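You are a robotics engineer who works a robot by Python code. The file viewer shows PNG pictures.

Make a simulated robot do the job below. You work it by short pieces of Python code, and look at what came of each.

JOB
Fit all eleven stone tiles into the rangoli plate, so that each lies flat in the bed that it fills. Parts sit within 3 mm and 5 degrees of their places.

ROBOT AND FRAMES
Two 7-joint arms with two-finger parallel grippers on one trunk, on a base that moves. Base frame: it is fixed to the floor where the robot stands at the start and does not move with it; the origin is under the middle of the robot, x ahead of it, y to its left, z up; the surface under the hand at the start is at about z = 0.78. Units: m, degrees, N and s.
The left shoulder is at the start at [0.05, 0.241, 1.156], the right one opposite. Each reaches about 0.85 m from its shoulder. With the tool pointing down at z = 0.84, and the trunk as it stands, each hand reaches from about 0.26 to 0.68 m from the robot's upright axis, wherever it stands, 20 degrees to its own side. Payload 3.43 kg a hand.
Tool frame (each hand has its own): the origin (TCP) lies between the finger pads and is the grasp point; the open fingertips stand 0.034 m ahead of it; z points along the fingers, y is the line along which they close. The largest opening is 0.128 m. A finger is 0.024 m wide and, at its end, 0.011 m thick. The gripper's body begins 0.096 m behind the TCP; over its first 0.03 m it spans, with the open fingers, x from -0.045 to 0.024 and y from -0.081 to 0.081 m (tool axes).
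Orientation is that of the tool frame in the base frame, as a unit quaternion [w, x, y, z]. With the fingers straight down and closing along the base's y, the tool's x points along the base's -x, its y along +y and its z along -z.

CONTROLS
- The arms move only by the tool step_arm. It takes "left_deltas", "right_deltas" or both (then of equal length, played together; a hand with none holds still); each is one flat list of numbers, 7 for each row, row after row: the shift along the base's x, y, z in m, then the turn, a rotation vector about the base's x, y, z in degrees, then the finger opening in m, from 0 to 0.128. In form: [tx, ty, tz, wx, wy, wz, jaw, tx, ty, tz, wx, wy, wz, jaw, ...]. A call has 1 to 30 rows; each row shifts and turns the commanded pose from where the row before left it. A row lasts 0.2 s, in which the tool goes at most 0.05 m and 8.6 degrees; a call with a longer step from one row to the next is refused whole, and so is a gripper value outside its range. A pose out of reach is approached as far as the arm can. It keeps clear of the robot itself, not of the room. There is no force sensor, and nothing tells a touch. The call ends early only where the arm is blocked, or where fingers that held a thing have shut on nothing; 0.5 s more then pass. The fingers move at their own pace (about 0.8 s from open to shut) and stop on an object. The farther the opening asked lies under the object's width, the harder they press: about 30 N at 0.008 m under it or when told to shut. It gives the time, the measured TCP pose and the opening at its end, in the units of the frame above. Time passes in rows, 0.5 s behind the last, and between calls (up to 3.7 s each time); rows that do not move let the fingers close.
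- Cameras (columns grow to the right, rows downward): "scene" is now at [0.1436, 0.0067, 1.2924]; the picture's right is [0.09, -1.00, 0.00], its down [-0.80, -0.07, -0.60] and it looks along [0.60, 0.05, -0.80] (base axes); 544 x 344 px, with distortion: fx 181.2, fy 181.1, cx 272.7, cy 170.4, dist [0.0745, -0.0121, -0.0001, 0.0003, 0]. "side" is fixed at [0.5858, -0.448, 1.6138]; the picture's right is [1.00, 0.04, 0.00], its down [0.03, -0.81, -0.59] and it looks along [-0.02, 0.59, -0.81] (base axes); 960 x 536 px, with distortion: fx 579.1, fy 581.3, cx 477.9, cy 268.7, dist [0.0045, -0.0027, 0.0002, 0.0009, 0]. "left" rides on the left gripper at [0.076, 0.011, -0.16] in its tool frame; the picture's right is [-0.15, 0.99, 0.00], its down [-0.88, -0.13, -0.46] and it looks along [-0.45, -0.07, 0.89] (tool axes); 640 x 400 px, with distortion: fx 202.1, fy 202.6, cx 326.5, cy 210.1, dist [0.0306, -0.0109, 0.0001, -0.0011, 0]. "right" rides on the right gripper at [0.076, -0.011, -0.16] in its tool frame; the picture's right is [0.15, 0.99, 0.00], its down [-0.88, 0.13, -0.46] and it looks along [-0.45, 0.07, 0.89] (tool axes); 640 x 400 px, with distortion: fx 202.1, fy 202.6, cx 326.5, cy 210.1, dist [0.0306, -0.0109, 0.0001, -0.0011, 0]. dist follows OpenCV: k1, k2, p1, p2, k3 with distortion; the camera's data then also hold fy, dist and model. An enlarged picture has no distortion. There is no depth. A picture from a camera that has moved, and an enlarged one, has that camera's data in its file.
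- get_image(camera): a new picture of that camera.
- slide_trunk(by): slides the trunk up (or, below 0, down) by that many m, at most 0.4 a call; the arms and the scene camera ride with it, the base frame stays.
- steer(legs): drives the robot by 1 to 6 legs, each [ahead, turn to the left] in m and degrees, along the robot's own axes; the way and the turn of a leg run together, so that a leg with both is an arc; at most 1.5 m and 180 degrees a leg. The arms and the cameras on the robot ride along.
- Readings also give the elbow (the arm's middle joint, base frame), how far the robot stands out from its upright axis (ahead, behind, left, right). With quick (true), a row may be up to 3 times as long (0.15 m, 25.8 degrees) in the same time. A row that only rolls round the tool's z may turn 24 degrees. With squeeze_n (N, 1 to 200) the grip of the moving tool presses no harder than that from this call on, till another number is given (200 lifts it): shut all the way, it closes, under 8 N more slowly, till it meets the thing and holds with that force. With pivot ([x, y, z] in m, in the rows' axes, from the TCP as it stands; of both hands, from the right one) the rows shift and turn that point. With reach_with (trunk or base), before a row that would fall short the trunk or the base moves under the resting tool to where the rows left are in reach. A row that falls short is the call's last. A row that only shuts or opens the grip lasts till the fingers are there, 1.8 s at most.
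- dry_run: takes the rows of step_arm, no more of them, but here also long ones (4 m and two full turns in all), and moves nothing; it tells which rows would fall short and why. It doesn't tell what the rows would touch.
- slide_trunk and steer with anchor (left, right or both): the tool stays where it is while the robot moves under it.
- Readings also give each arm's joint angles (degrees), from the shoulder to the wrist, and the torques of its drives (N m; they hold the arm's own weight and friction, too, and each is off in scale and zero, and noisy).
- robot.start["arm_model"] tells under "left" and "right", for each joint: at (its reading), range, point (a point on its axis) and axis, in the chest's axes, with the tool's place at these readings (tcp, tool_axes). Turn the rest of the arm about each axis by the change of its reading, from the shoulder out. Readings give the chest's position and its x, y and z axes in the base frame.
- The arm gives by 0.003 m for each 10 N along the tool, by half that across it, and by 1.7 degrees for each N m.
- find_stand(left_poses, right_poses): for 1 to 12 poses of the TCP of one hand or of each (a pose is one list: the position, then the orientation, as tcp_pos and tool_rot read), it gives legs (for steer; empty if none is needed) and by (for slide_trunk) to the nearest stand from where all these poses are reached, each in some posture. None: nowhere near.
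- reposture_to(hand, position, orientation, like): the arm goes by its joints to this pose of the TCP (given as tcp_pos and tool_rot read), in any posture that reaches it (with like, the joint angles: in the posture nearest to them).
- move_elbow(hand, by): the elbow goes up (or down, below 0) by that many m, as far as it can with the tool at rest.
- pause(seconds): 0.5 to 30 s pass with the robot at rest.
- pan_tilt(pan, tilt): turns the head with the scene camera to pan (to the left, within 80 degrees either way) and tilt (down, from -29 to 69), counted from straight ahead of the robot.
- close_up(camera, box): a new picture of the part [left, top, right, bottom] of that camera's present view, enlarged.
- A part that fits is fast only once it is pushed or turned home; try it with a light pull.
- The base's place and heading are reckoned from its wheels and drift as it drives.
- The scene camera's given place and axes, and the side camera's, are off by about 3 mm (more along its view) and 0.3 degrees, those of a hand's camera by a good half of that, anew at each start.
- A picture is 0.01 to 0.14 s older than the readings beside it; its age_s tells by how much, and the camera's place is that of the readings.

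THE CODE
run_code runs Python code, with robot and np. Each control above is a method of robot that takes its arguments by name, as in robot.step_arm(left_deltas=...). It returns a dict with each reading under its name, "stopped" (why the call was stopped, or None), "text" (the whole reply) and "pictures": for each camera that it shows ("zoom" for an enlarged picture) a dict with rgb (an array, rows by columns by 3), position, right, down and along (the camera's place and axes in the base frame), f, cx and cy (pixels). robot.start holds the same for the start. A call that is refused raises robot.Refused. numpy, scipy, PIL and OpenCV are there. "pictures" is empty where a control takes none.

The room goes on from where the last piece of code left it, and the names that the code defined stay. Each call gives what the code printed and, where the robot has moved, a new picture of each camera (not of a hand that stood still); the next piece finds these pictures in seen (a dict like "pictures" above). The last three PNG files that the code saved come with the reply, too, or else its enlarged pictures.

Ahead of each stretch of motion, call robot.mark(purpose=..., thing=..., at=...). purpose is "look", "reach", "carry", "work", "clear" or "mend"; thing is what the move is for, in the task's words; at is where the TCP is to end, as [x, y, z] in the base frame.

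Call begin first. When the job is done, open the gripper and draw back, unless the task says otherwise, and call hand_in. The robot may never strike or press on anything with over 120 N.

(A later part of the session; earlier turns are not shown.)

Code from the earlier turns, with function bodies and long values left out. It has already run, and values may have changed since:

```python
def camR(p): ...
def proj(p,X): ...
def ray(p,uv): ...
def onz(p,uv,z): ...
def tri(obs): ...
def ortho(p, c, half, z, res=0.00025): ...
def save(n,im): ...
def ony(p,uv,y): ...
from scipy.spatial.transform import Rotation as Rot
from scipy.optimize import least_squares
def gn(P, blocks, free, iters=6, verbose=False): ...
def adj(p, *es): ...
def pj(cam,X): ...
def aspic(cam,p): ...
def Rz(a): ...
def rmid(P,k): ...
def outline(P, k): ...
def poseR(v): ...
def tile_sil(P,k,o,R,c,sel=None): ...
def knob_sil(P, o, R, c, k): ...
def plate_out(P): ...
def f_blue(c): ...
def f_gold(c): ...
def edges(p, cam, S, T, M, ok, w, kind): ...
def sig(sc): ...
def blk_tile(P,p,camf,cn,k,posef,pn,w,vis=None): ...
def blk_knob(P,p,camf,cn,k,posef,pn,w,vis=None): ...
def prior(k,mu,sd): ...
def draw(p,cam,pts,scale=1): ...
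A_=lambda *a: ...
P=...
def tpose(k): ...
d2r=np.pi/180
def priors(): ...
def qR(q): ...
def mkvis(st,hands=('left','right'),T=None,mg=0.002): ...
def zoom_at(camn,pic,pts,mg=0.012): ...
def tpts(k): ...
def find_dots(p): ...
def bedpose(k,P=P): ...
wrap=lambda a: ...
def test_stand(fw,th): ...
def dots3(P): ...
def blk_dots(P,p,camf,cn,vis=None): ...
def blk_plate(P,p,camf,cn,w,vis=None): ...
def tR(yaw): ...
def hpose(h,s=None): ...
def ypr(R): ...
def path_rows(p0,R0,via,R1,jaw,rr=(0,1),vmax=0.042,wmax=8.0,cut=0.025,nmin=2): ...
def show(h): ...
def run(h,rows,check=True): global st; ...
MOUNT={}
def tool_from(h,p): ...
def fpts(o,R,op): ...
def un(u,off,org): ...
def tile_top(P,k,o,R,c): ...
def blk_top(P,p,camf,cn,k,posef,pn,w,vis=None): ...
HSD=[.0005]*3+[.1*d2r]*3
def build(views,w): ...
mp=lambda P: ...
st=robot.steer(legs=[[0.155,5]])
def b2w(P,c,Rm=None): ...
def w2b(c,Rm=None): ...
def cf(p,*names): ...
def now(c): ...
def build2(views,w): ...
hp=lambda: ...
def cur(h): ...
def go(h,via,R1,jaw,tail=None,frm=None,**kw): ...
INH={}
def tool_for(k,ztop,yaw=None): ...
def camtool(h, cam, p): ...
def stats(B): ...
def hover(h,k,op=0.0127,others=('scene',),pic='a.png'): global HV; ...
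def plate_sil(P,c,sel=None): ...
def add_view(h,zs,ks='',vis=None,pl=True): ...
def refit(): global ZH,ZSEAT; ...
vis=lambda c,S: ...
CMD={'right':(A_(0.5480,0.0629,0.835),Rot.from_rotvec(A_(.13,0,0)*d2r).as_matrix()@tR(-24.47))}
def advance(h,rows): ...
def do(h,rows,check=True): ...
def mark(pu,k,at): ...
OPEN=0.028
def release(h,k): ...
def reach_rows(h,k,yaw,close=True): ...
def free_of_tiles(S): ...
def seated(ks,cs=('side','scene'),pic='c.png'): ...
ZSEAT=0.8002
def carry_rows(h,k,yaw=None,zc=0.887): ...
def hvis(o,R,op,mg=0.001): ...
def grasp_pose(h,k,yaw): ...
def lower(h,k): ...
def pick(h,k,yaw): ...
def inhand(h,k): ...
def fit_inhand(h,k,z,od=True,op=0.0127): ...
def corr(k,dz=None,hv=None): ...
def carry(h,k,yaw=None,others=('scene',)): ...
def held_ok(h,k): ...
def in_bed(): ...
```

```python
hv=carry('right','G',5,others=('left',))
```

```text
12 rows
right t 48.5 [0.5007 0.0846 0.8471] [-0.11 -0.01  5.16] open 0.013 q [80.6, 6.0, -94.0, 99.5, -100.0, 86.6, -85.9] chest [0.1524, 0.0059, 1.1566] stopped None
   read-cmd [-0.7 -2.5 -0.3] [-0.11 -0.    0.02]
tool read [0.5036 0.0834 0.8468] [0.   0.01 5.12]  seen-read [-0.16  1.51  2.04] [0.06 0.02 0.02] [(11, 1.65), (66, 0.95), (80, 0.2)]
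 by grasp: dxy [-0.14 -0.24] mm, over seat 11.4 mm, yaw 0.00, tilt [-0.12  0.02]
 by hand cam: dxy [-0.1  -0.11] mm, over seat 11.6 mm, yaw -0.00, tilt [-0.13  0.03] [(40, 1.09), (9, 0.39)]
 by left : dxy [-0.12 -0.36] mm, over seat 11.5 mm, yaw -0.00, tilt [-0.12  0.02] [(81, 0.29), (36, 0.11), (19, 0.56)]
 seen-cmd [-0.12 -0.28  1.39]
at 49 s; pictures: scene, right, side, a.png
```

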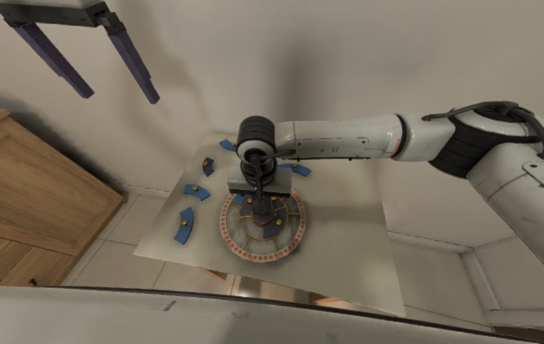

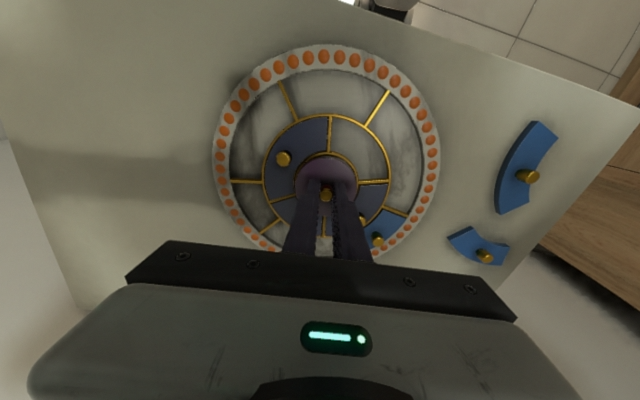

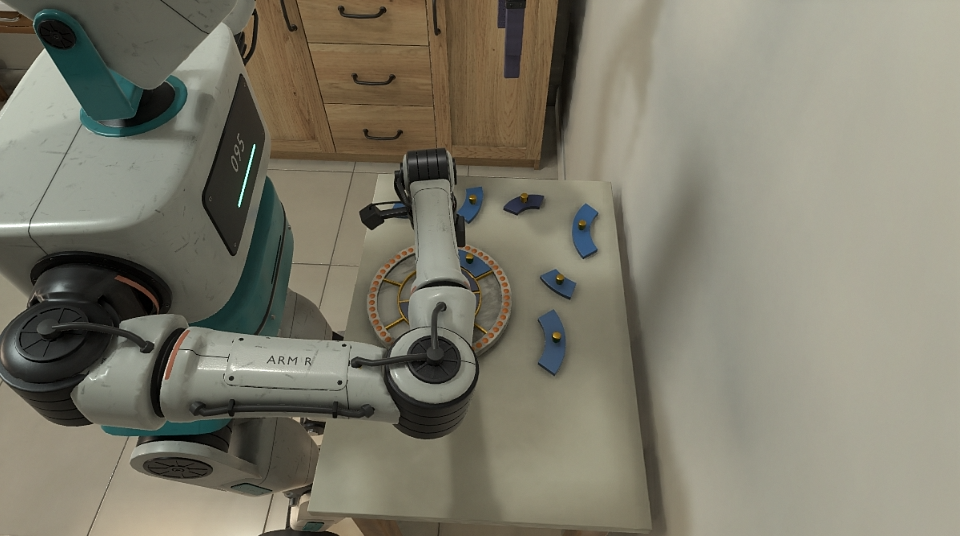

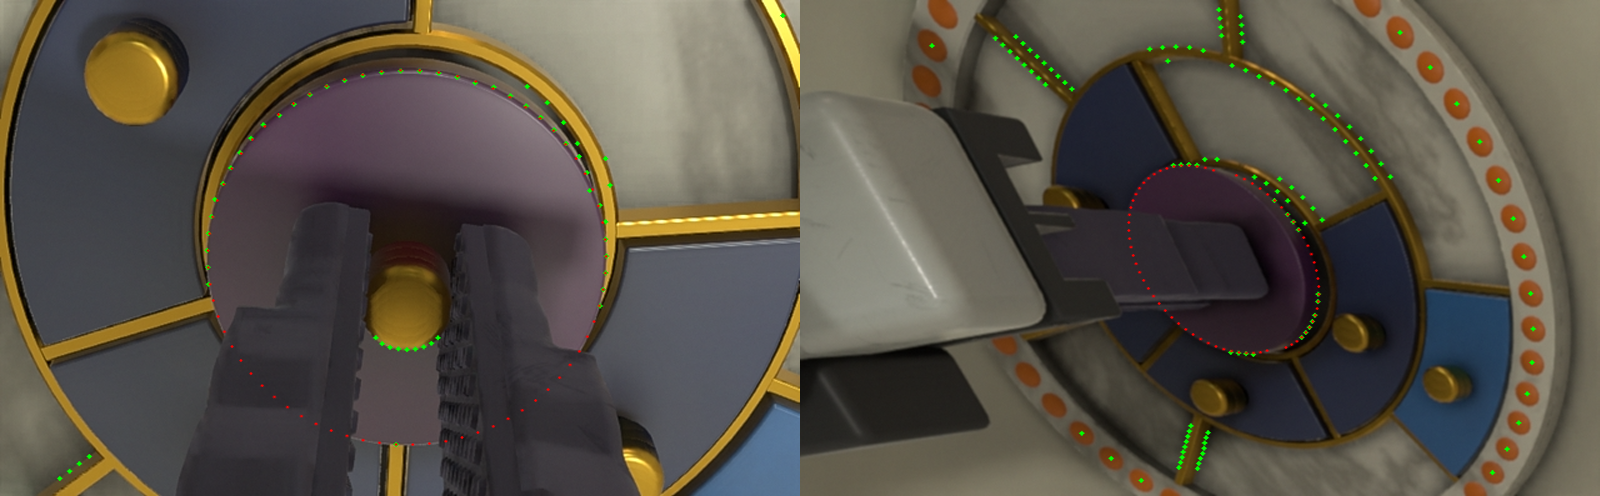

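```python
hv=lower('right','G'); in_bed()
release('right','G'); pick('right','F',-1); held_ok('right','F')
r_=seated('G',('scene','left'),None)
hv=carry('right','F',others=('left',))
```

```text
corr [  0.1055   0.2931 -11.5072] [ 0.088  -0.0158  0.    ]
right t 49.6 [0.5008 0.0859 0.8361] [-0.12  0.11  5.27] open 0.013 q [79.7, 5.7, -94.9, 98.6, -101.0, 85.7, -86.4] chest [0.1524, 0.0059, 1.1566] stopped None
   read-cmd [-0.5 -1.2 -0.5] [-0.21  0.13  0.13]
tool read [0.5042 0.0852 0.8371] [ 0.04 -0.02  5.2 ]  seen-read [-0.03  0.45  1.05] [ 0.06 -0.   -0.02] [(3, 1.73), (71, 0.85), (80, 0.15)]
 by grasp: dxy [0.56 0.53] mm, over seat 0.7 mm, yaw 0.00, tilt [-0.08 -0.03]
 by hand cam: dxy [0.33 0.5 ] mm, over seat 1.0 mm, yaw 0.00, tilt [-0.08 -0.02] [(40, 1.29), (9, 0.17)]
right t 50.3 [0.5021 0.0856 0.8357] [-0.11 -0.01  5.27] open 0.028 q [79.6, 5.7, -95.1, 98.6, -101.1, 85.6, -86.4] chest [0.1524, 0.0059, 1.1565] stopped None
   read-cmd [ 0.8 -1.5 -0.9] [-0.2   0.01  0.13]
11 rows
right t 53.7 [0.6935 0.0148 0.8238] [ 0.    0.23 -0.8 ] open 0.0127 q [80.1, 9.3, -92.1, 63.7, -97.1, 82.6, -119.1] chest [0.1524, 0.0059, 1.1566] stopped None
   read-cmd [-0.  -1.9 -1.6] [0.   0.23 0.06]
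moved by grasp [-0.8163  0.0518  0.2006] yaw free 0.12 used 0.05 in hand [ 0.6928  0.017  36.5756] tool [0.6957 0.0144 0.8248] [-0.17  0.32 -0.72] [(78, 0.86), (9, 0.21)]
scene plate seen off by [ 0.03 -0.48] [(86, 0.47), (108, 0.15)]
left plate seen off by [-0.42 -0.2 ] [(91, 0.27), (108, 0.12)]
G dxyz mm [ 0.86  0.31 -0.08] yaw,tilt [-0.   -0.26 -0.12] sd z 0.09 tilt [0.18 0.18] [(70, 0.51), (16, 1.06), (58, 0.28), (17, 0.87)]
9 rows
right t 55.8 [0.588  0.0821 0.845 ] [-0.   -0.23 -1.72] open 0.0127 q [81.4, 5.6, -92.9, 82.6, -98.2, 85.3, -95.5] chest [0.1525, 0.0059, 1.1566] stopped None
   read-cmd [-0.4 -0.8 -1.8] [-0.   -0.23  0.33]
tool read [0.5919 0.0807 0.8449] [-0.1  -0.28 -1.84]  seen-read [-0.09  0.91  0.06] [0.1  0.22 0.02] [(9, 1.37), (6, 0.85), (24, 1.35), (46, 0.22)]
 by grasp: dxy [1.16 0.9 ] mm, over seat 8.1 mm, yaw 0.36, tilt [ 0.16 -0.38]
 by hand cam: dxy [0.99 0.83] mm, over seat 8.6 mm, yaw 0.48, tilt [ 0.18 -0.31] [(78, 0.88), (9, 0.3)]
 by left : dxy [0.37 0.75] mm, over seat 8.2 mm, yaw 0.49, tilt [ 0.11 -0.38] [(9, 1.08), (36, 0.15), (44, 0.2)]
 seen-cmd [ 1.12  0.91 -1.86]
at 56 s; pictures: scene, right, side, b.png, c.png, a.png
```

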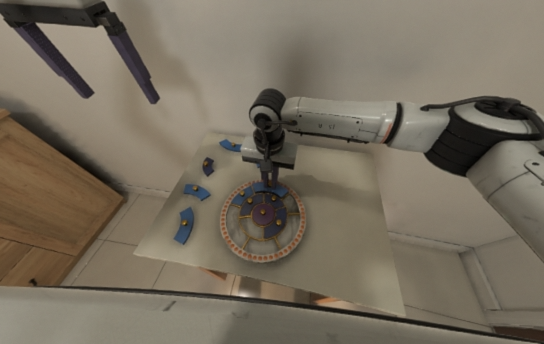

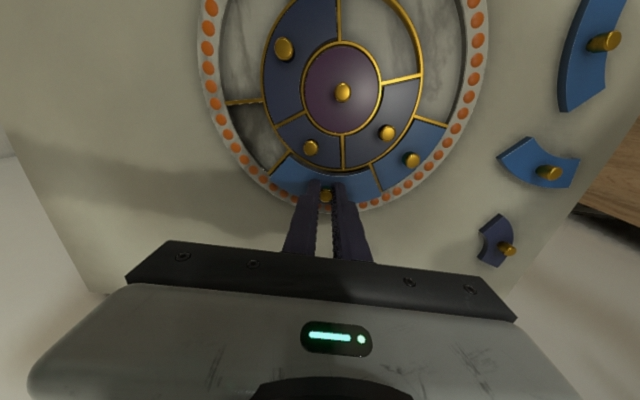

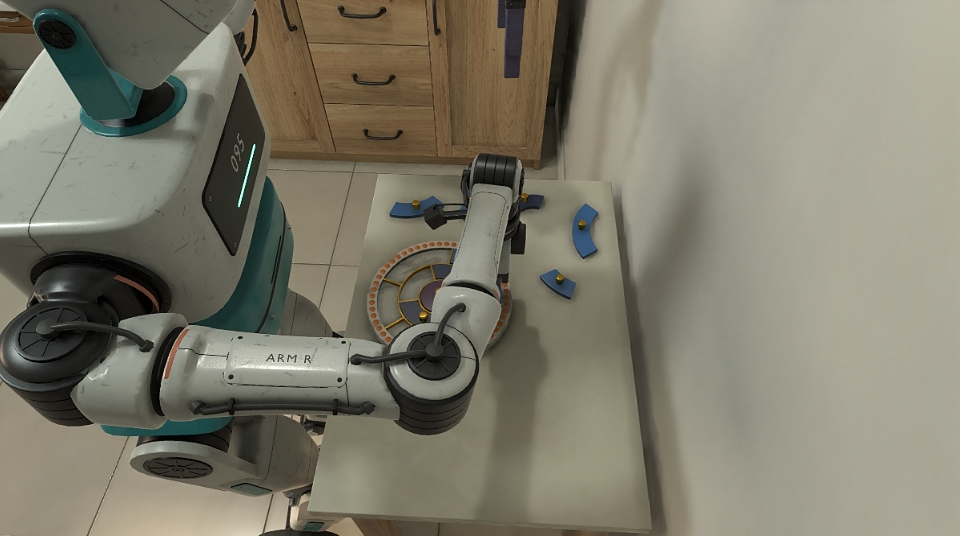

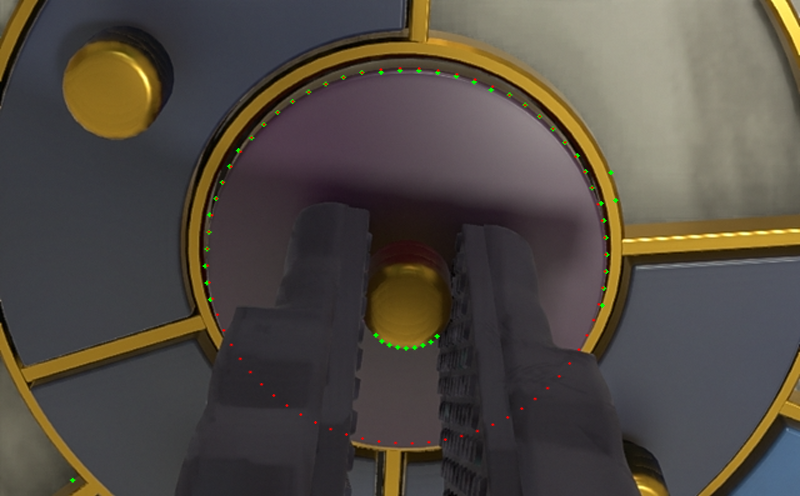

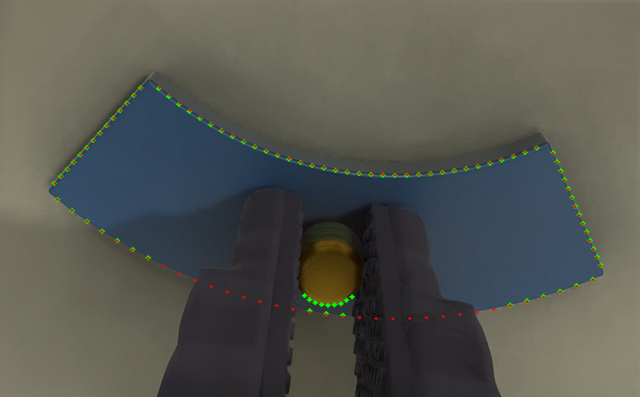

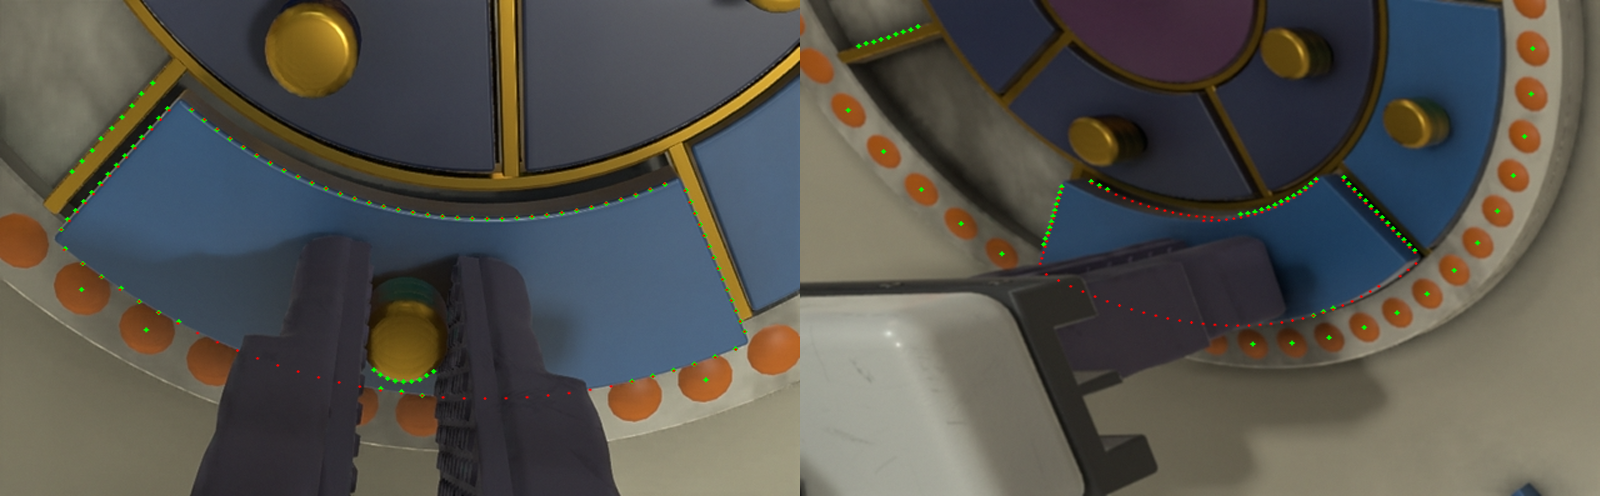

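```python
def lower(h,k,press=0.0007):
    hv=HV; o2=hv['o']+hv['d']; CMD[h]=(np.r_[o2[:2],CMD[h][0][2]*.6+(o2[2]-.0004)*.4],CMD[h][1])
    d,w=corr(k); d[2]+=o2[2]-CMD[h][0][2]-press; w*=0.7; print('corr',d*1000,w)
    big=np.linalg.norm(d[:2])>0.0009; z0=-0.0006 if big else -0.001
    rows=[np.r_[d[:2],z0/3,w,0],np.r_[0,0,z0*2/3,0,0,0,0]] if big else [np.r_[d[:2],z0,w,0]]
    rows+=[np.r_[0,0,(d[2]-z0)*f,0,0,0,0] for f in(.3,.45,.25)]
    do(h,rows,False)
    return hover(h,k,op=st[h+'_opening'],others=(),pic='b.png')
CMD['right']=(CMD['right'][0]-[0,0,.0012],CMD['right'][1]); BIAS=A_(0.0002,0)
hv=lower('right','F',0.001); in_bed()
```

```text
corr [-0.6516 -0.7642 -9.6046] [-0.1187  0.2421 -0.2636]
right t 57.1 [0.5891 0.0813 0.8372] [-0.11  0.35 -2.18] open 0.0127 q [80.5, 5.5, -93.4, 81.9, -98.5, 84.7, -95.5] chest [0.1524, 0.0059, 1.1566] stopped None
   read-cmd [ 0.2 -1.7  1.7] [0.01 0.1  0.13]
tool read [0.5905 0.0796 0.8357] [-0.2   0.36 -2.3 ]  seen-read [0.61 0.88 1.29] [ 0.11  0.01 -0.  ] [(6, 0.55), (14, 1.21), (48, 0.13)]
 by grasp: dxy [ 0.15 -0.23] mm, over seat 0.2 mm, yaw -0.12, tilt [0.07 0.05]
 by hand cam: dxy [-0.08 -0.4 ] mm, over seat 1.1 mm, yaw -0.07, tilt [0.09 0.04] [(78, 0.75), (9, 1.2)]
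at 57 s; pictures: scene, right, side, b.png
```

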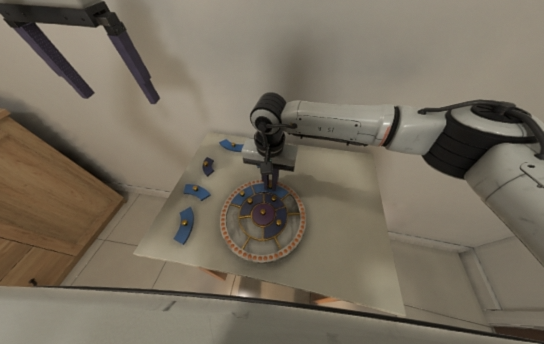

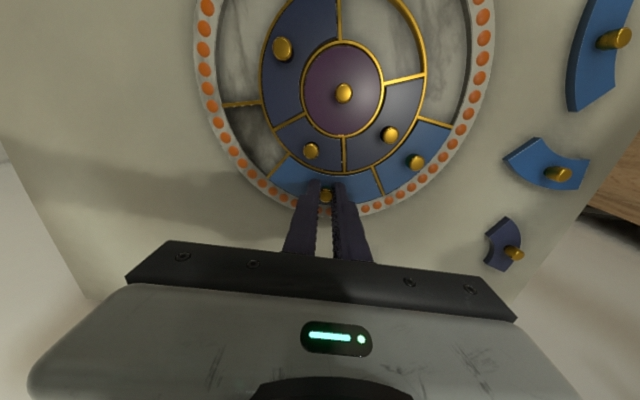

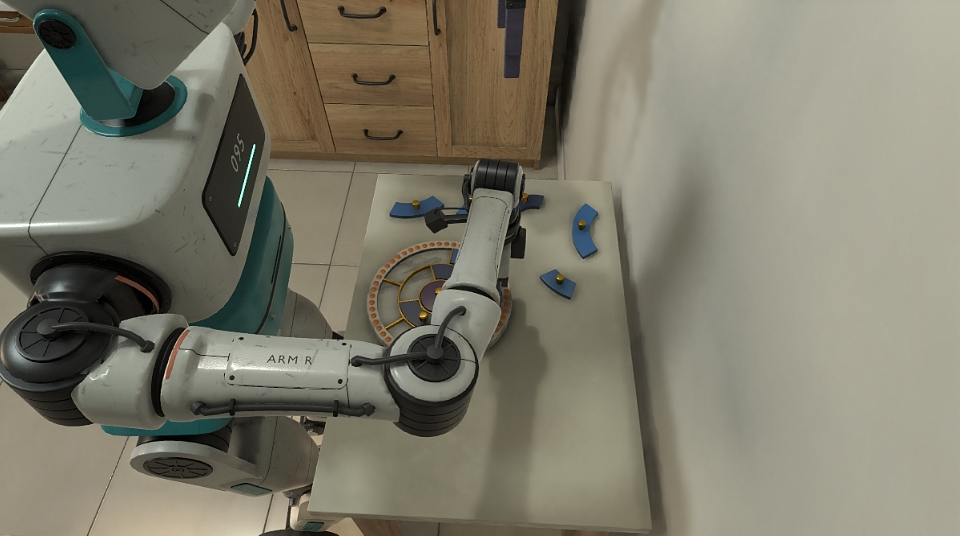

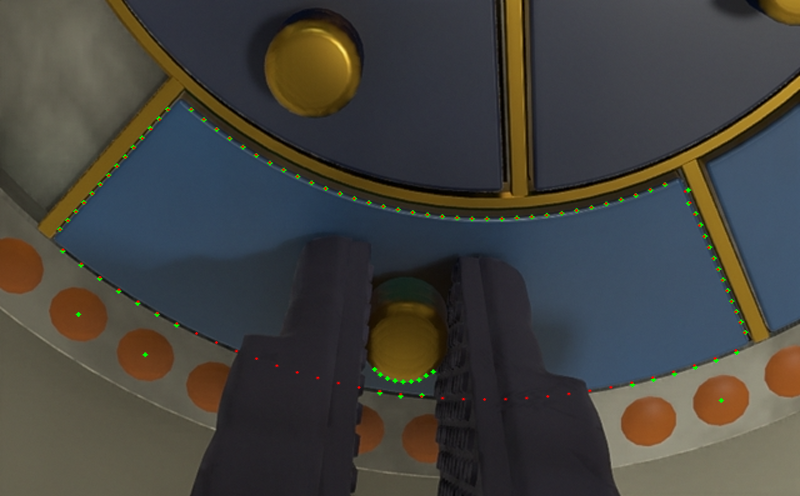

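```python
release('right','F')
rows=reach_rows('right','E',-40,close=False)
for extra in([0,0,0],[0.007,0.007,0],[0.015,0.015,0]):
    print(robot.dry_run(right_deltas=[float(x) for x in np.r_[rows.ravel(),extra,0,0,0,OPEN]])['text'])
AM=robot.start['arm_model']
def fk(h,q):
    a=AM[h]; R=np.eye(3);t=np.zeros(3);pts=[]
    for i in range(7):
        p=np.array(a['point'][i]);ax=np.array(a['axis'][i]);ax=ax/np.linalg.norm(ax); pts.append(R@p+t)
        Q=Rot.from_rotvec(ax*(q[i]-a['at'][i])*d2r).as_matrix(); t=t+R@(p-Q@p);R=R@Q
    C=np.array(st['chest axes']).T;c=np.array(st['chest position'])
    return C@(R@a['tcp']+t)+c,C@R@np.array(a['tool_axes']).T,np.array(pts)@C.T+c
def ik(h,o,R,q0):
    rg=np.array(AM[h]['range']);q0=np.array(q0,float)
    def f(q):
        p,M,_=fk(h,q); return np.r_[(p-o)*1000,Rot.from_matrix(M@R.T).as_rotvec()/d2r*5,(q-q0)*np.array([.02,.002,.02,.002,.002,.002,.001])]
    s=least_squares(f,np.clip(q0,rg[:,0]+1,rg[:,1]-1),bounds=(rg[:,0],rg[:,1])); return s.x.round(1),np.abs(s.fun[:6]).max().round(2)
print(fk('right',st['right_joint angles'])[0],st['right_tcp_pos'])
for q in([80,40,92,100,99,85,100],[80,40,92,100,-81,-85,-80],[80,40,-92,100,-99,85,-100]):
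    p,M,pts=fk('left',q);print(q,p,M[:,2],ypr(M),pts[3])
```

```text
right t 57.8 [0.5891 0.0813 0.8372] [-0.11  0.35 -2.18] open 0.0279 q [80.6, 5.5, -93.4, 82.0, -98.5, 84.7, -95.5] chest [0.1524, 0.0059, 1.1566] stopped None
   read-cmd [ 0.2 -1.7  1.7] [0.01 0.1  0.13]
right hand would fall short: row 8, 9 (row 8: the arm would meet the robot's body; short by 0.02 m and 0.0 degrees; the last pose is in reach with the trunk moved by -0.05 m; with reach_with the robot looks for a place from which the rows are in reach)
right hand would fall short: row 8, 9, 10 (row 8: the arm would meet the robot's body; short by 0.02 m and 0.0 degrees; no clear posture reaches the last pose from here; it does with the base 0.1 m ahead and 0.0 to the left; it does with the tool turned by [12.0, -10.0, 0.0] degrees about the base axes; with reach_with the robot looks for a place from which the rows are in reach)
right hand would fall short: row 8, 9, 10 (row 8: the arm would meet the robot's body; short by 0.02 m and 0.0 degrees; no clear posture reaches the last pose from here; it does with the base 0.1 m ahead and 0.0 to the left; it does with the tool turned by [23.0, -19.0, 0.0] degrees about the base axes; with reach_with the robot looks for a place from which the rows are in reach)
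[0.588  0.0802 0.8369] [0.5891, 0.0813, 0.8372]
[80, 40, 92, 100, 99, 85, 100] [0.1175 0.7047 0.9127] [-0.1297  0.1381 -0.9819] [ 7.9605  7.4752 64.9296] [0.3814 0.4842 1.117 ]
[80, 40, 92, 100, -81, -85, -80] [0.1177 0.7047 0.9126] [-0.1296  0.138  -0.9819] [ 7.9532  7.4729 64.9285] [0.3814 0.4842 1.117 ]
[80, 40, -92, 100, -99, 85, -100] [0.5893 0.2284 0.8373] [-0.02    0.0271 -0.9994] [ 1.5516  1.144  24.4718] [0.4093 0.456  1.1124]
at 58 s; pictures: scene, right, side
```

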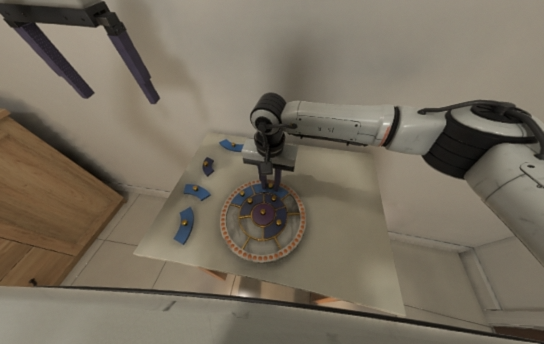

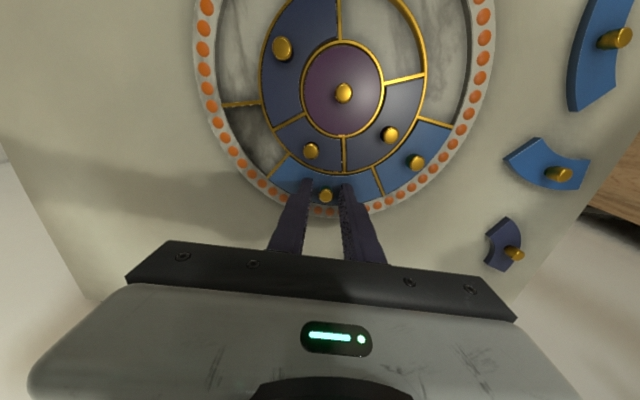

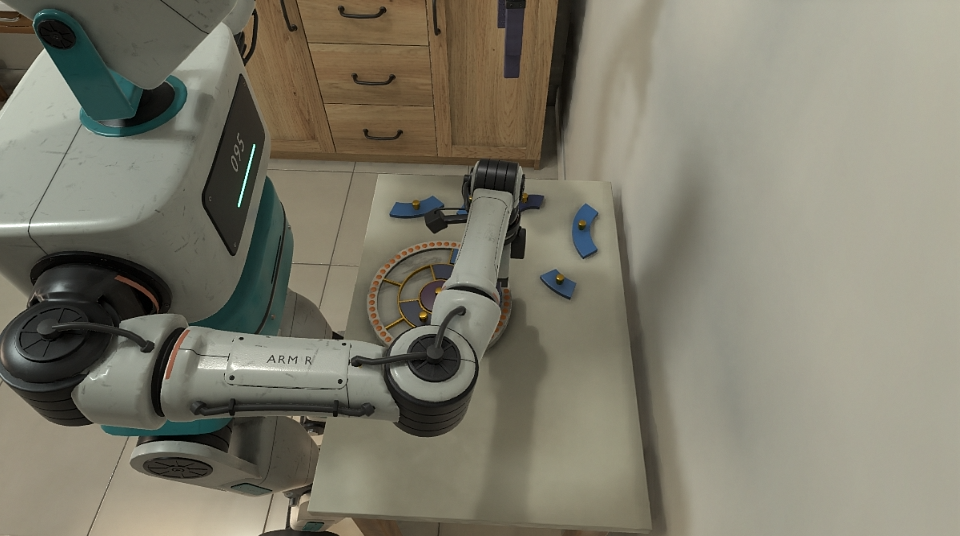

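```python
o,R=CMD['right']; park=A_(0.55,-0.29,0.92)
mark('clear','F',park)
do('right',go('right',[np.r_[o[:2],0.895],park],tR(0),OPEN,frm=CMD['right'],rr=(.1,.9),cut=0.035))
r_=seated('FGHIJK',('scene','left','side'),None)
q0=np.array(st['left_joint angles'])
for k,yaw in(('A',-25),('A',70),('B',80),('C',5),('D',10),('E',-5)):
    g,Rg=w2b(*grasp_pose('left',k,yaw)); g[2]=0.93
    q,e=ik('left',g,Rg,[82,45,-92,90,81,-88,60]); tr=[fk('left',q0+(q-q0)*t) for t in np.linspace(0,1,11)]
    tip=np.array([t[0]+t[1][:,2]*.034 for t in tr]); print(k,yaw,q,e,'tip range',tip.min(0),tip.max(0),'tilt',max(np.degrees(np.arccos(-t[1][2,2]*.9999)) for t in tr).round())
    o,R=hpose('left'); rv=Rot.from_matrix(Rg@R.T).as_rotvec()/d2r
    print('    ',robot.dry_run(left_deltas=[float(x) for x in np.r_[g-o,rv,OPEN,0,0,-.105,0,0,0,OPEN]])['text'])
```

```text
right t 60.9 [ 0.5488 -0.2906  0.9203] [ 0.34 -0.11  0.57] open 0.0279 q [84.9, 75.6, -84.4, 122.3, -90.7, 91.0, -128.7] chest [0.1523, 0.0059, 1.1566] stopped None
   read-cmd [ 0.1 -2.7  0.3] [ 0.34 -0.11  0.43]
scene plate seen off by [ 0.07 -0.48] [(69, 0.54), (108, 0.21)]
left plate seen off by [-0.5  -0.12] [(72, 0.27), (106, 0.16)]
side plate seen off by [ 0.08 -0.  ] [(78, 0.82), (108, 0.11)]
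F dxyz mm [-0.1  -0.33  0.31] yaw,tilt [-0.09 -0.05 -0.66] sd z 0.07 tilt [0.09 0.22] [(72, 0.73), (17, 1.01), (82, 0.57), (17, 1.86), (96, 0.61), (17, 1.08)]
G dxyz mm [0.81 0.4  0.1 ] yaw,tilt [0.   0.03 0.02] sd z 0.06 tilt [0.15 0.16] [(69, 0.55), (16, 1.08), (57, 0.48), (16, 1.26), (55, 1.06), (17, 0.72)]
H dxyz mm [-0.03  0.14  0.1 ] yaw,tilt [ 0.54  0.11 -0.31] sd z 0.05 tilt [0.17 0.1 ] [(87, 0.69), (17, 0.86), (46, 0.4), (16, 1.91), (73, 0.98), (16, 0.52)]
I dxyz mm [0.21 0.14 0.06] yaw,tilt [ 0.02  0.11 -0.26] sd z 0.07 tilt [0.21 0.17] [(71, 0.67), (15, 0.52), (63, 0.33), (13, 1.2), (50, 0.76), (15, 1.42)]
J dxyz mm [ 0.42 -0.04  0.24] yaw,tilt [-0.65  0.33 -0.68] sd z 0.06 tilt [0.18 0.17] [(70, 0.32), (17, 0.71), (70, 0.33), (17, 2.24), (46, 1.2), (17, 0.71)]
K dxyz mm [-0.02 -0.7   0.05] yaw,tilt [0.42 0.56 0.01] sd z 0.07 tilt [0.17 0.24] [(59, 0.35), (15, 0.94), (50, 0.51), (17, 0.38), (68, 0.5), (17, 0.72)]
A -25 [ 88.5  70.4 -86.1 136.6  91.5 -92.1  36.1] 0.0 tip range [0.4344 0.2932 0.8938] [0.6009 0.5268 1.0589] tilt 10.0
     every row is in reach
A 70 [ 88.5  70.5 -86.1 136.6  91.5 -92.1 131.1] 0.0 tip range [0.4343 0.2936 0.8938] [0.6009 0.5269 1.0589] tilt 10.0
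     every row is in reach
B 80 [ 88.6  59.4 -86.5 112.8  90.2 -92.4 128.4] 0.0 tip range [0.4648 0.3118 0.8819] [0.6009 0.5551 1.0623] tilt 15.0
     every row is in reach
C 5 [ 89.2  45.9 -87.1  87.2  89.3 -92.3  41.2] 0.0 tip range [0.4804 0.3188 0.8575] [0.6447 0.5857 1.0654] tilt 21.0
     left hand would fall short: row 2 (row 2: joint 1, 2 at its end (1 is at the shoulder); short by 0.024 m and 0.0 degrees; another posture of the arm reaches the last pose; with reach_with the robot looks for a place from which the rows are in reach)
D 10 [ 90.3  19.7 -88.5  49.7  89.2 -91.4  35. ] 0.0 tip range [0.4931 0.2549 0.7899] [0.7506 0.6246 1.0669] tilt 32.0
     left hand would fall short: row 1, 2 (row 1: joint 1, 2 at its end (1 is at the shoulder); short by 0.1 m and 2.0 degrees; another posture of the arm reaches the last pose; with reach_with the robot looks for a place from which the rows are in reach)
E -5 [ 89.8  13.6 -87.7  64.4  88.8 -92.   40.8] 0.0 tip range [0.4977 0.1315 0.808 ] [0.7043 0.5948 1.0608] tilt 35.0
     left hand would fall short: row 1, 2 (row 1: joint 1, 2 at its end (1 is at the shoulder); short by 0.144 m and 4.0 degrees; another posture of the arm reaches the last pose; with reach_with the robot looks for a place from which the rows are in reach)
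at 61 s; pictures: scene, right, side, 508_zoom.png, 509_zoom.png, 510_zoom.png
```

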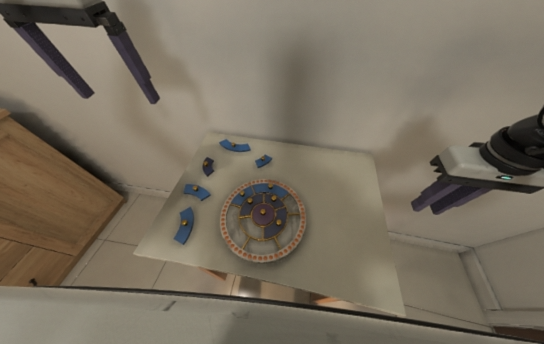

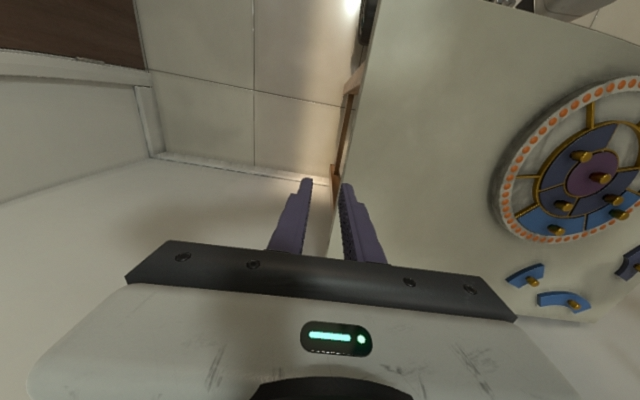

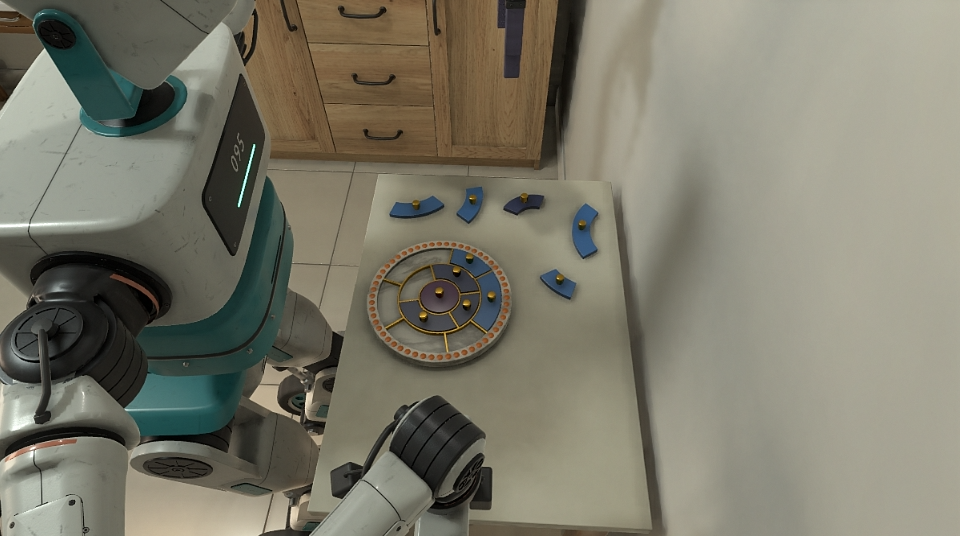

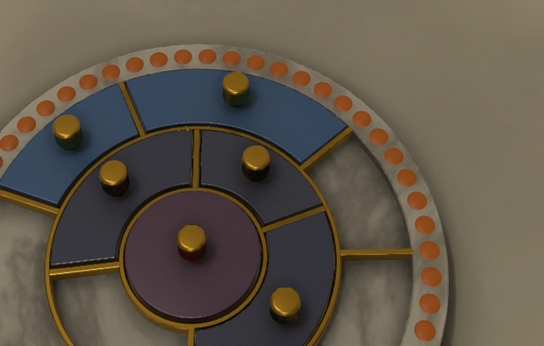

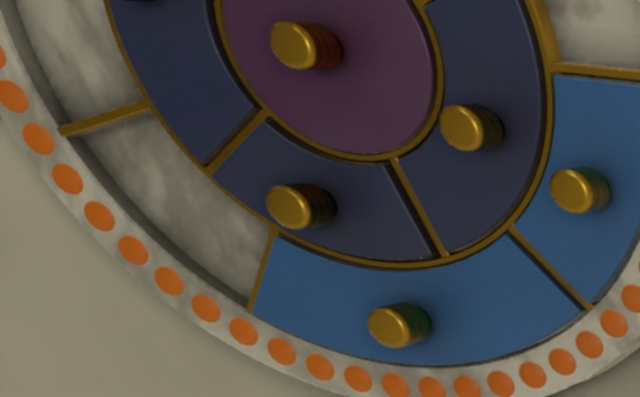

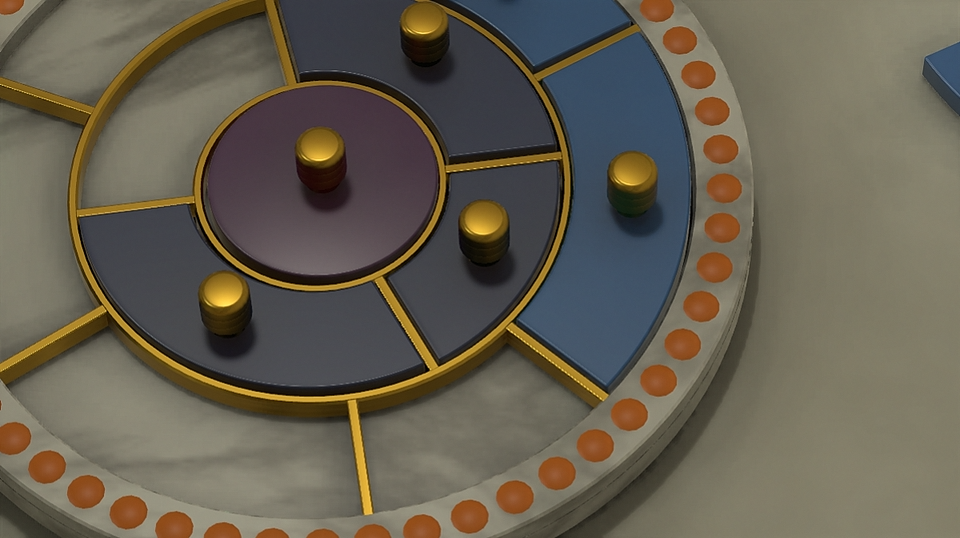

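```python
g,Rg=w2b(*grasp_pose('left','B',78)); mark('reach','B',grasp_pose('left','B',78)[0]); g[2]=0.95
q,e=ik('left',g,Rg,[82,45,-92,90,81,-88,60]); qq=Rot.from_matrix(Rg).as_quat()
st=robot.reposture_to(hand='left',position=[float(x) for x in g],orientation=[float(x) for x in np.r_[qq[3],qq[:3]]],like=[float(x) for x in q]); show('left'); print(g,q); print(st['text'])
CMD['left']=b2w(P,g,Rg)
```

```text
left t 65.4 [0.5469 0.3114 0.9508] [-0.22  0.27 78.23] open 0.128 q [87.3, 58.7, -81.1, 112.1, 91.4, -96.7, 126.4] chest [0.1524, 0.0059, 1.1565] stopped None
[0.5463 0.3116 0.95  ] [ 90.5  59.2 -85.  112.5  92.3 -94.9 126.4]
time: 65.4
left_tcp_pos: [0.5469, 0.3114, 0.9508]
left_tool_rot: [-0.003, -0.631, 0.776, 0.0]
left_opening: 0.128
left_joint angles: [87.3, 58.7, -81.1, 112.1, 91.4, -96.7, 126.4]
left_joint torques: [10.56, -0.32, 6.58, -0.16, -0.02, -0.02, 0.02]
left_elbow: [0.3375, 0.5226, 1.1501]
right_tcp_pos: [0.5493, -0.2903, 0.9205]
right_tool_rot: [0.001, -0.004, 1.0, 0.002]
right_opening: 0.0279
right_joint angles: [85.0, 75.5, -84.4, 122.2, -90.7, 91.1, -128.6]
right_joint torques: [10.89, 1.24, 6.79, -0.04, -0.03, -0.07, -0.03]
right_elbow: [0.3466, -0.5153, 1.1499]
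trunk travel left (down, up): [-0.328, 0.073]
robot x, y, heading: [0.1539, 0.003, 5.3]
stands out: [0.502, 0.28, 0.561, 0.6]
chest position: [0.1524, 0.0059, 1.1565]
chest axes: [[0.996, 0.0898, 0.0], [-0.0898, 0.996, 0.0], [0.0, 0.0, 1.0]]
head pan, tilt: [5.2, 53.2]
at 65 s; pictures: scene, left, side
```

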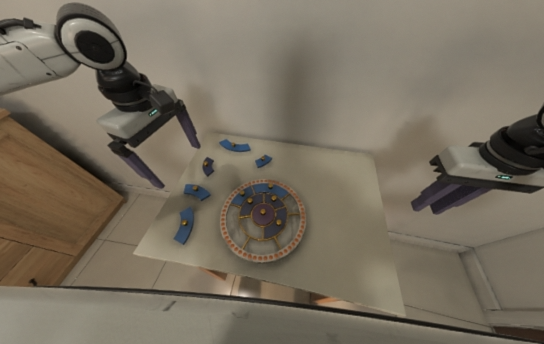

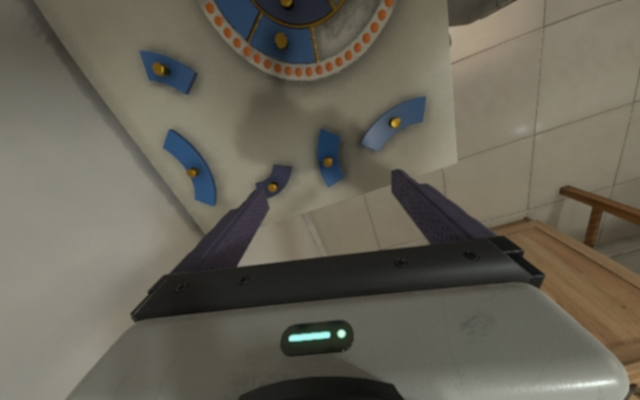

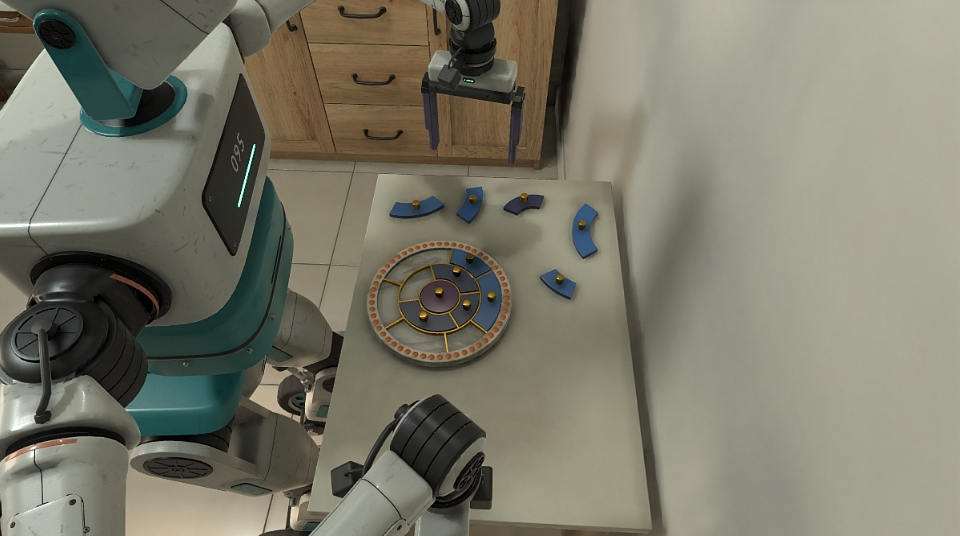

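```python
MOUNT['left']=(A_(0.0757,0.0112,-0.160),MOUNT['left'][1])
pf=now('left'); o,R=b2w(P,*tool_from('left',pf)); vv=hvis(o,R,0.128,.003); P['hx']=np.zeros(6); cn=['eleft','hx','od']
zz={k:zoom_at('left',pf,tpts(k)) for k in 'ABCDE'}; zp=robot.close_up(camera='left',box=[195,0,400,128])['pictures']['zoom']
for w in(0.004,0.0015,0.0008):
    B=[blk_dots(P,zp,cf(zp,*cn),cn,vv)]
    for k,z in zz.items(): z['_q']=[];B+=[blk_top(P,z,cf(z,*cn),cn,k,tpose(k),[],w,vv),blk_knob(P,z,cf(z,*cn),cn,k,tpose(k),[],w,vv)]
    gn(P,B+[prior('hx',np.zeros(6),np.array(HSD)*4)],['hx'],3)
o2,R2=camtool('left',cf(zp,*cn)(P),zp); print('read',o,ypr(R),'seen',o2,ypr(R2),'cmd',CMD['left'][0],stats(B))
fp=fpts(o2,R2,0.128); ims=[]
for c in('side','scene'):
    z=zoom_at(c,now(c),fp,0.005); cam=cf(z,*(['eside'] if c=='side' else['escene','h2scene','od']))(P); ims.append(draw(z,cam,[fp],1280/z['rgb'].shape[1]))
save('a.png',ims[0]);save('b.png',ims[1])
z=robot.close_up(camera='left',box=[235,145,425,235])['pictures']['zoom'];save('c.png',draw(z,cf(z,*cn)(P),[fp],2))
# dry run: grasp, then carry
keep=CMD['left']; g,Rg=grasp_pose('left','B',78); r1=go('left',[g],Rg,OPEN,frm=CMD['left']); CMD['left']=(g,Rg)
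INH['B']=(A_(0,0,.0374),Rg.T@Rz(P['tB'][2])); r2,_=carry_rows('left','B'); CMD['left']=keep
print(len(r2),robot.dry_run(left_deltas=[float(x) for x in np.r_[r1[:,:6].sum(0),OPEN,r2.ravel()]])['text'])
```

```text
read [0.5508 0.3088 0.9494] [ 0.0032  0.2557 77.9767] seen [0.5525 0.3107 0.9499] [-0.3604  0.1535 77.7895] cmd [0.5491 0.3095 0.95  ] [(38, 0.21), (88, 0.53), (17, 0.22), (82, 0.49), (17, 0.44), (49, 0.51), (17, 0.2), (67, 0.28), (17, 0.31), (54, 0.26), (17, 0.24)]
25 every row is in reach
at 65 s; pictures: scene, side, a.png, b.png, c.png
```

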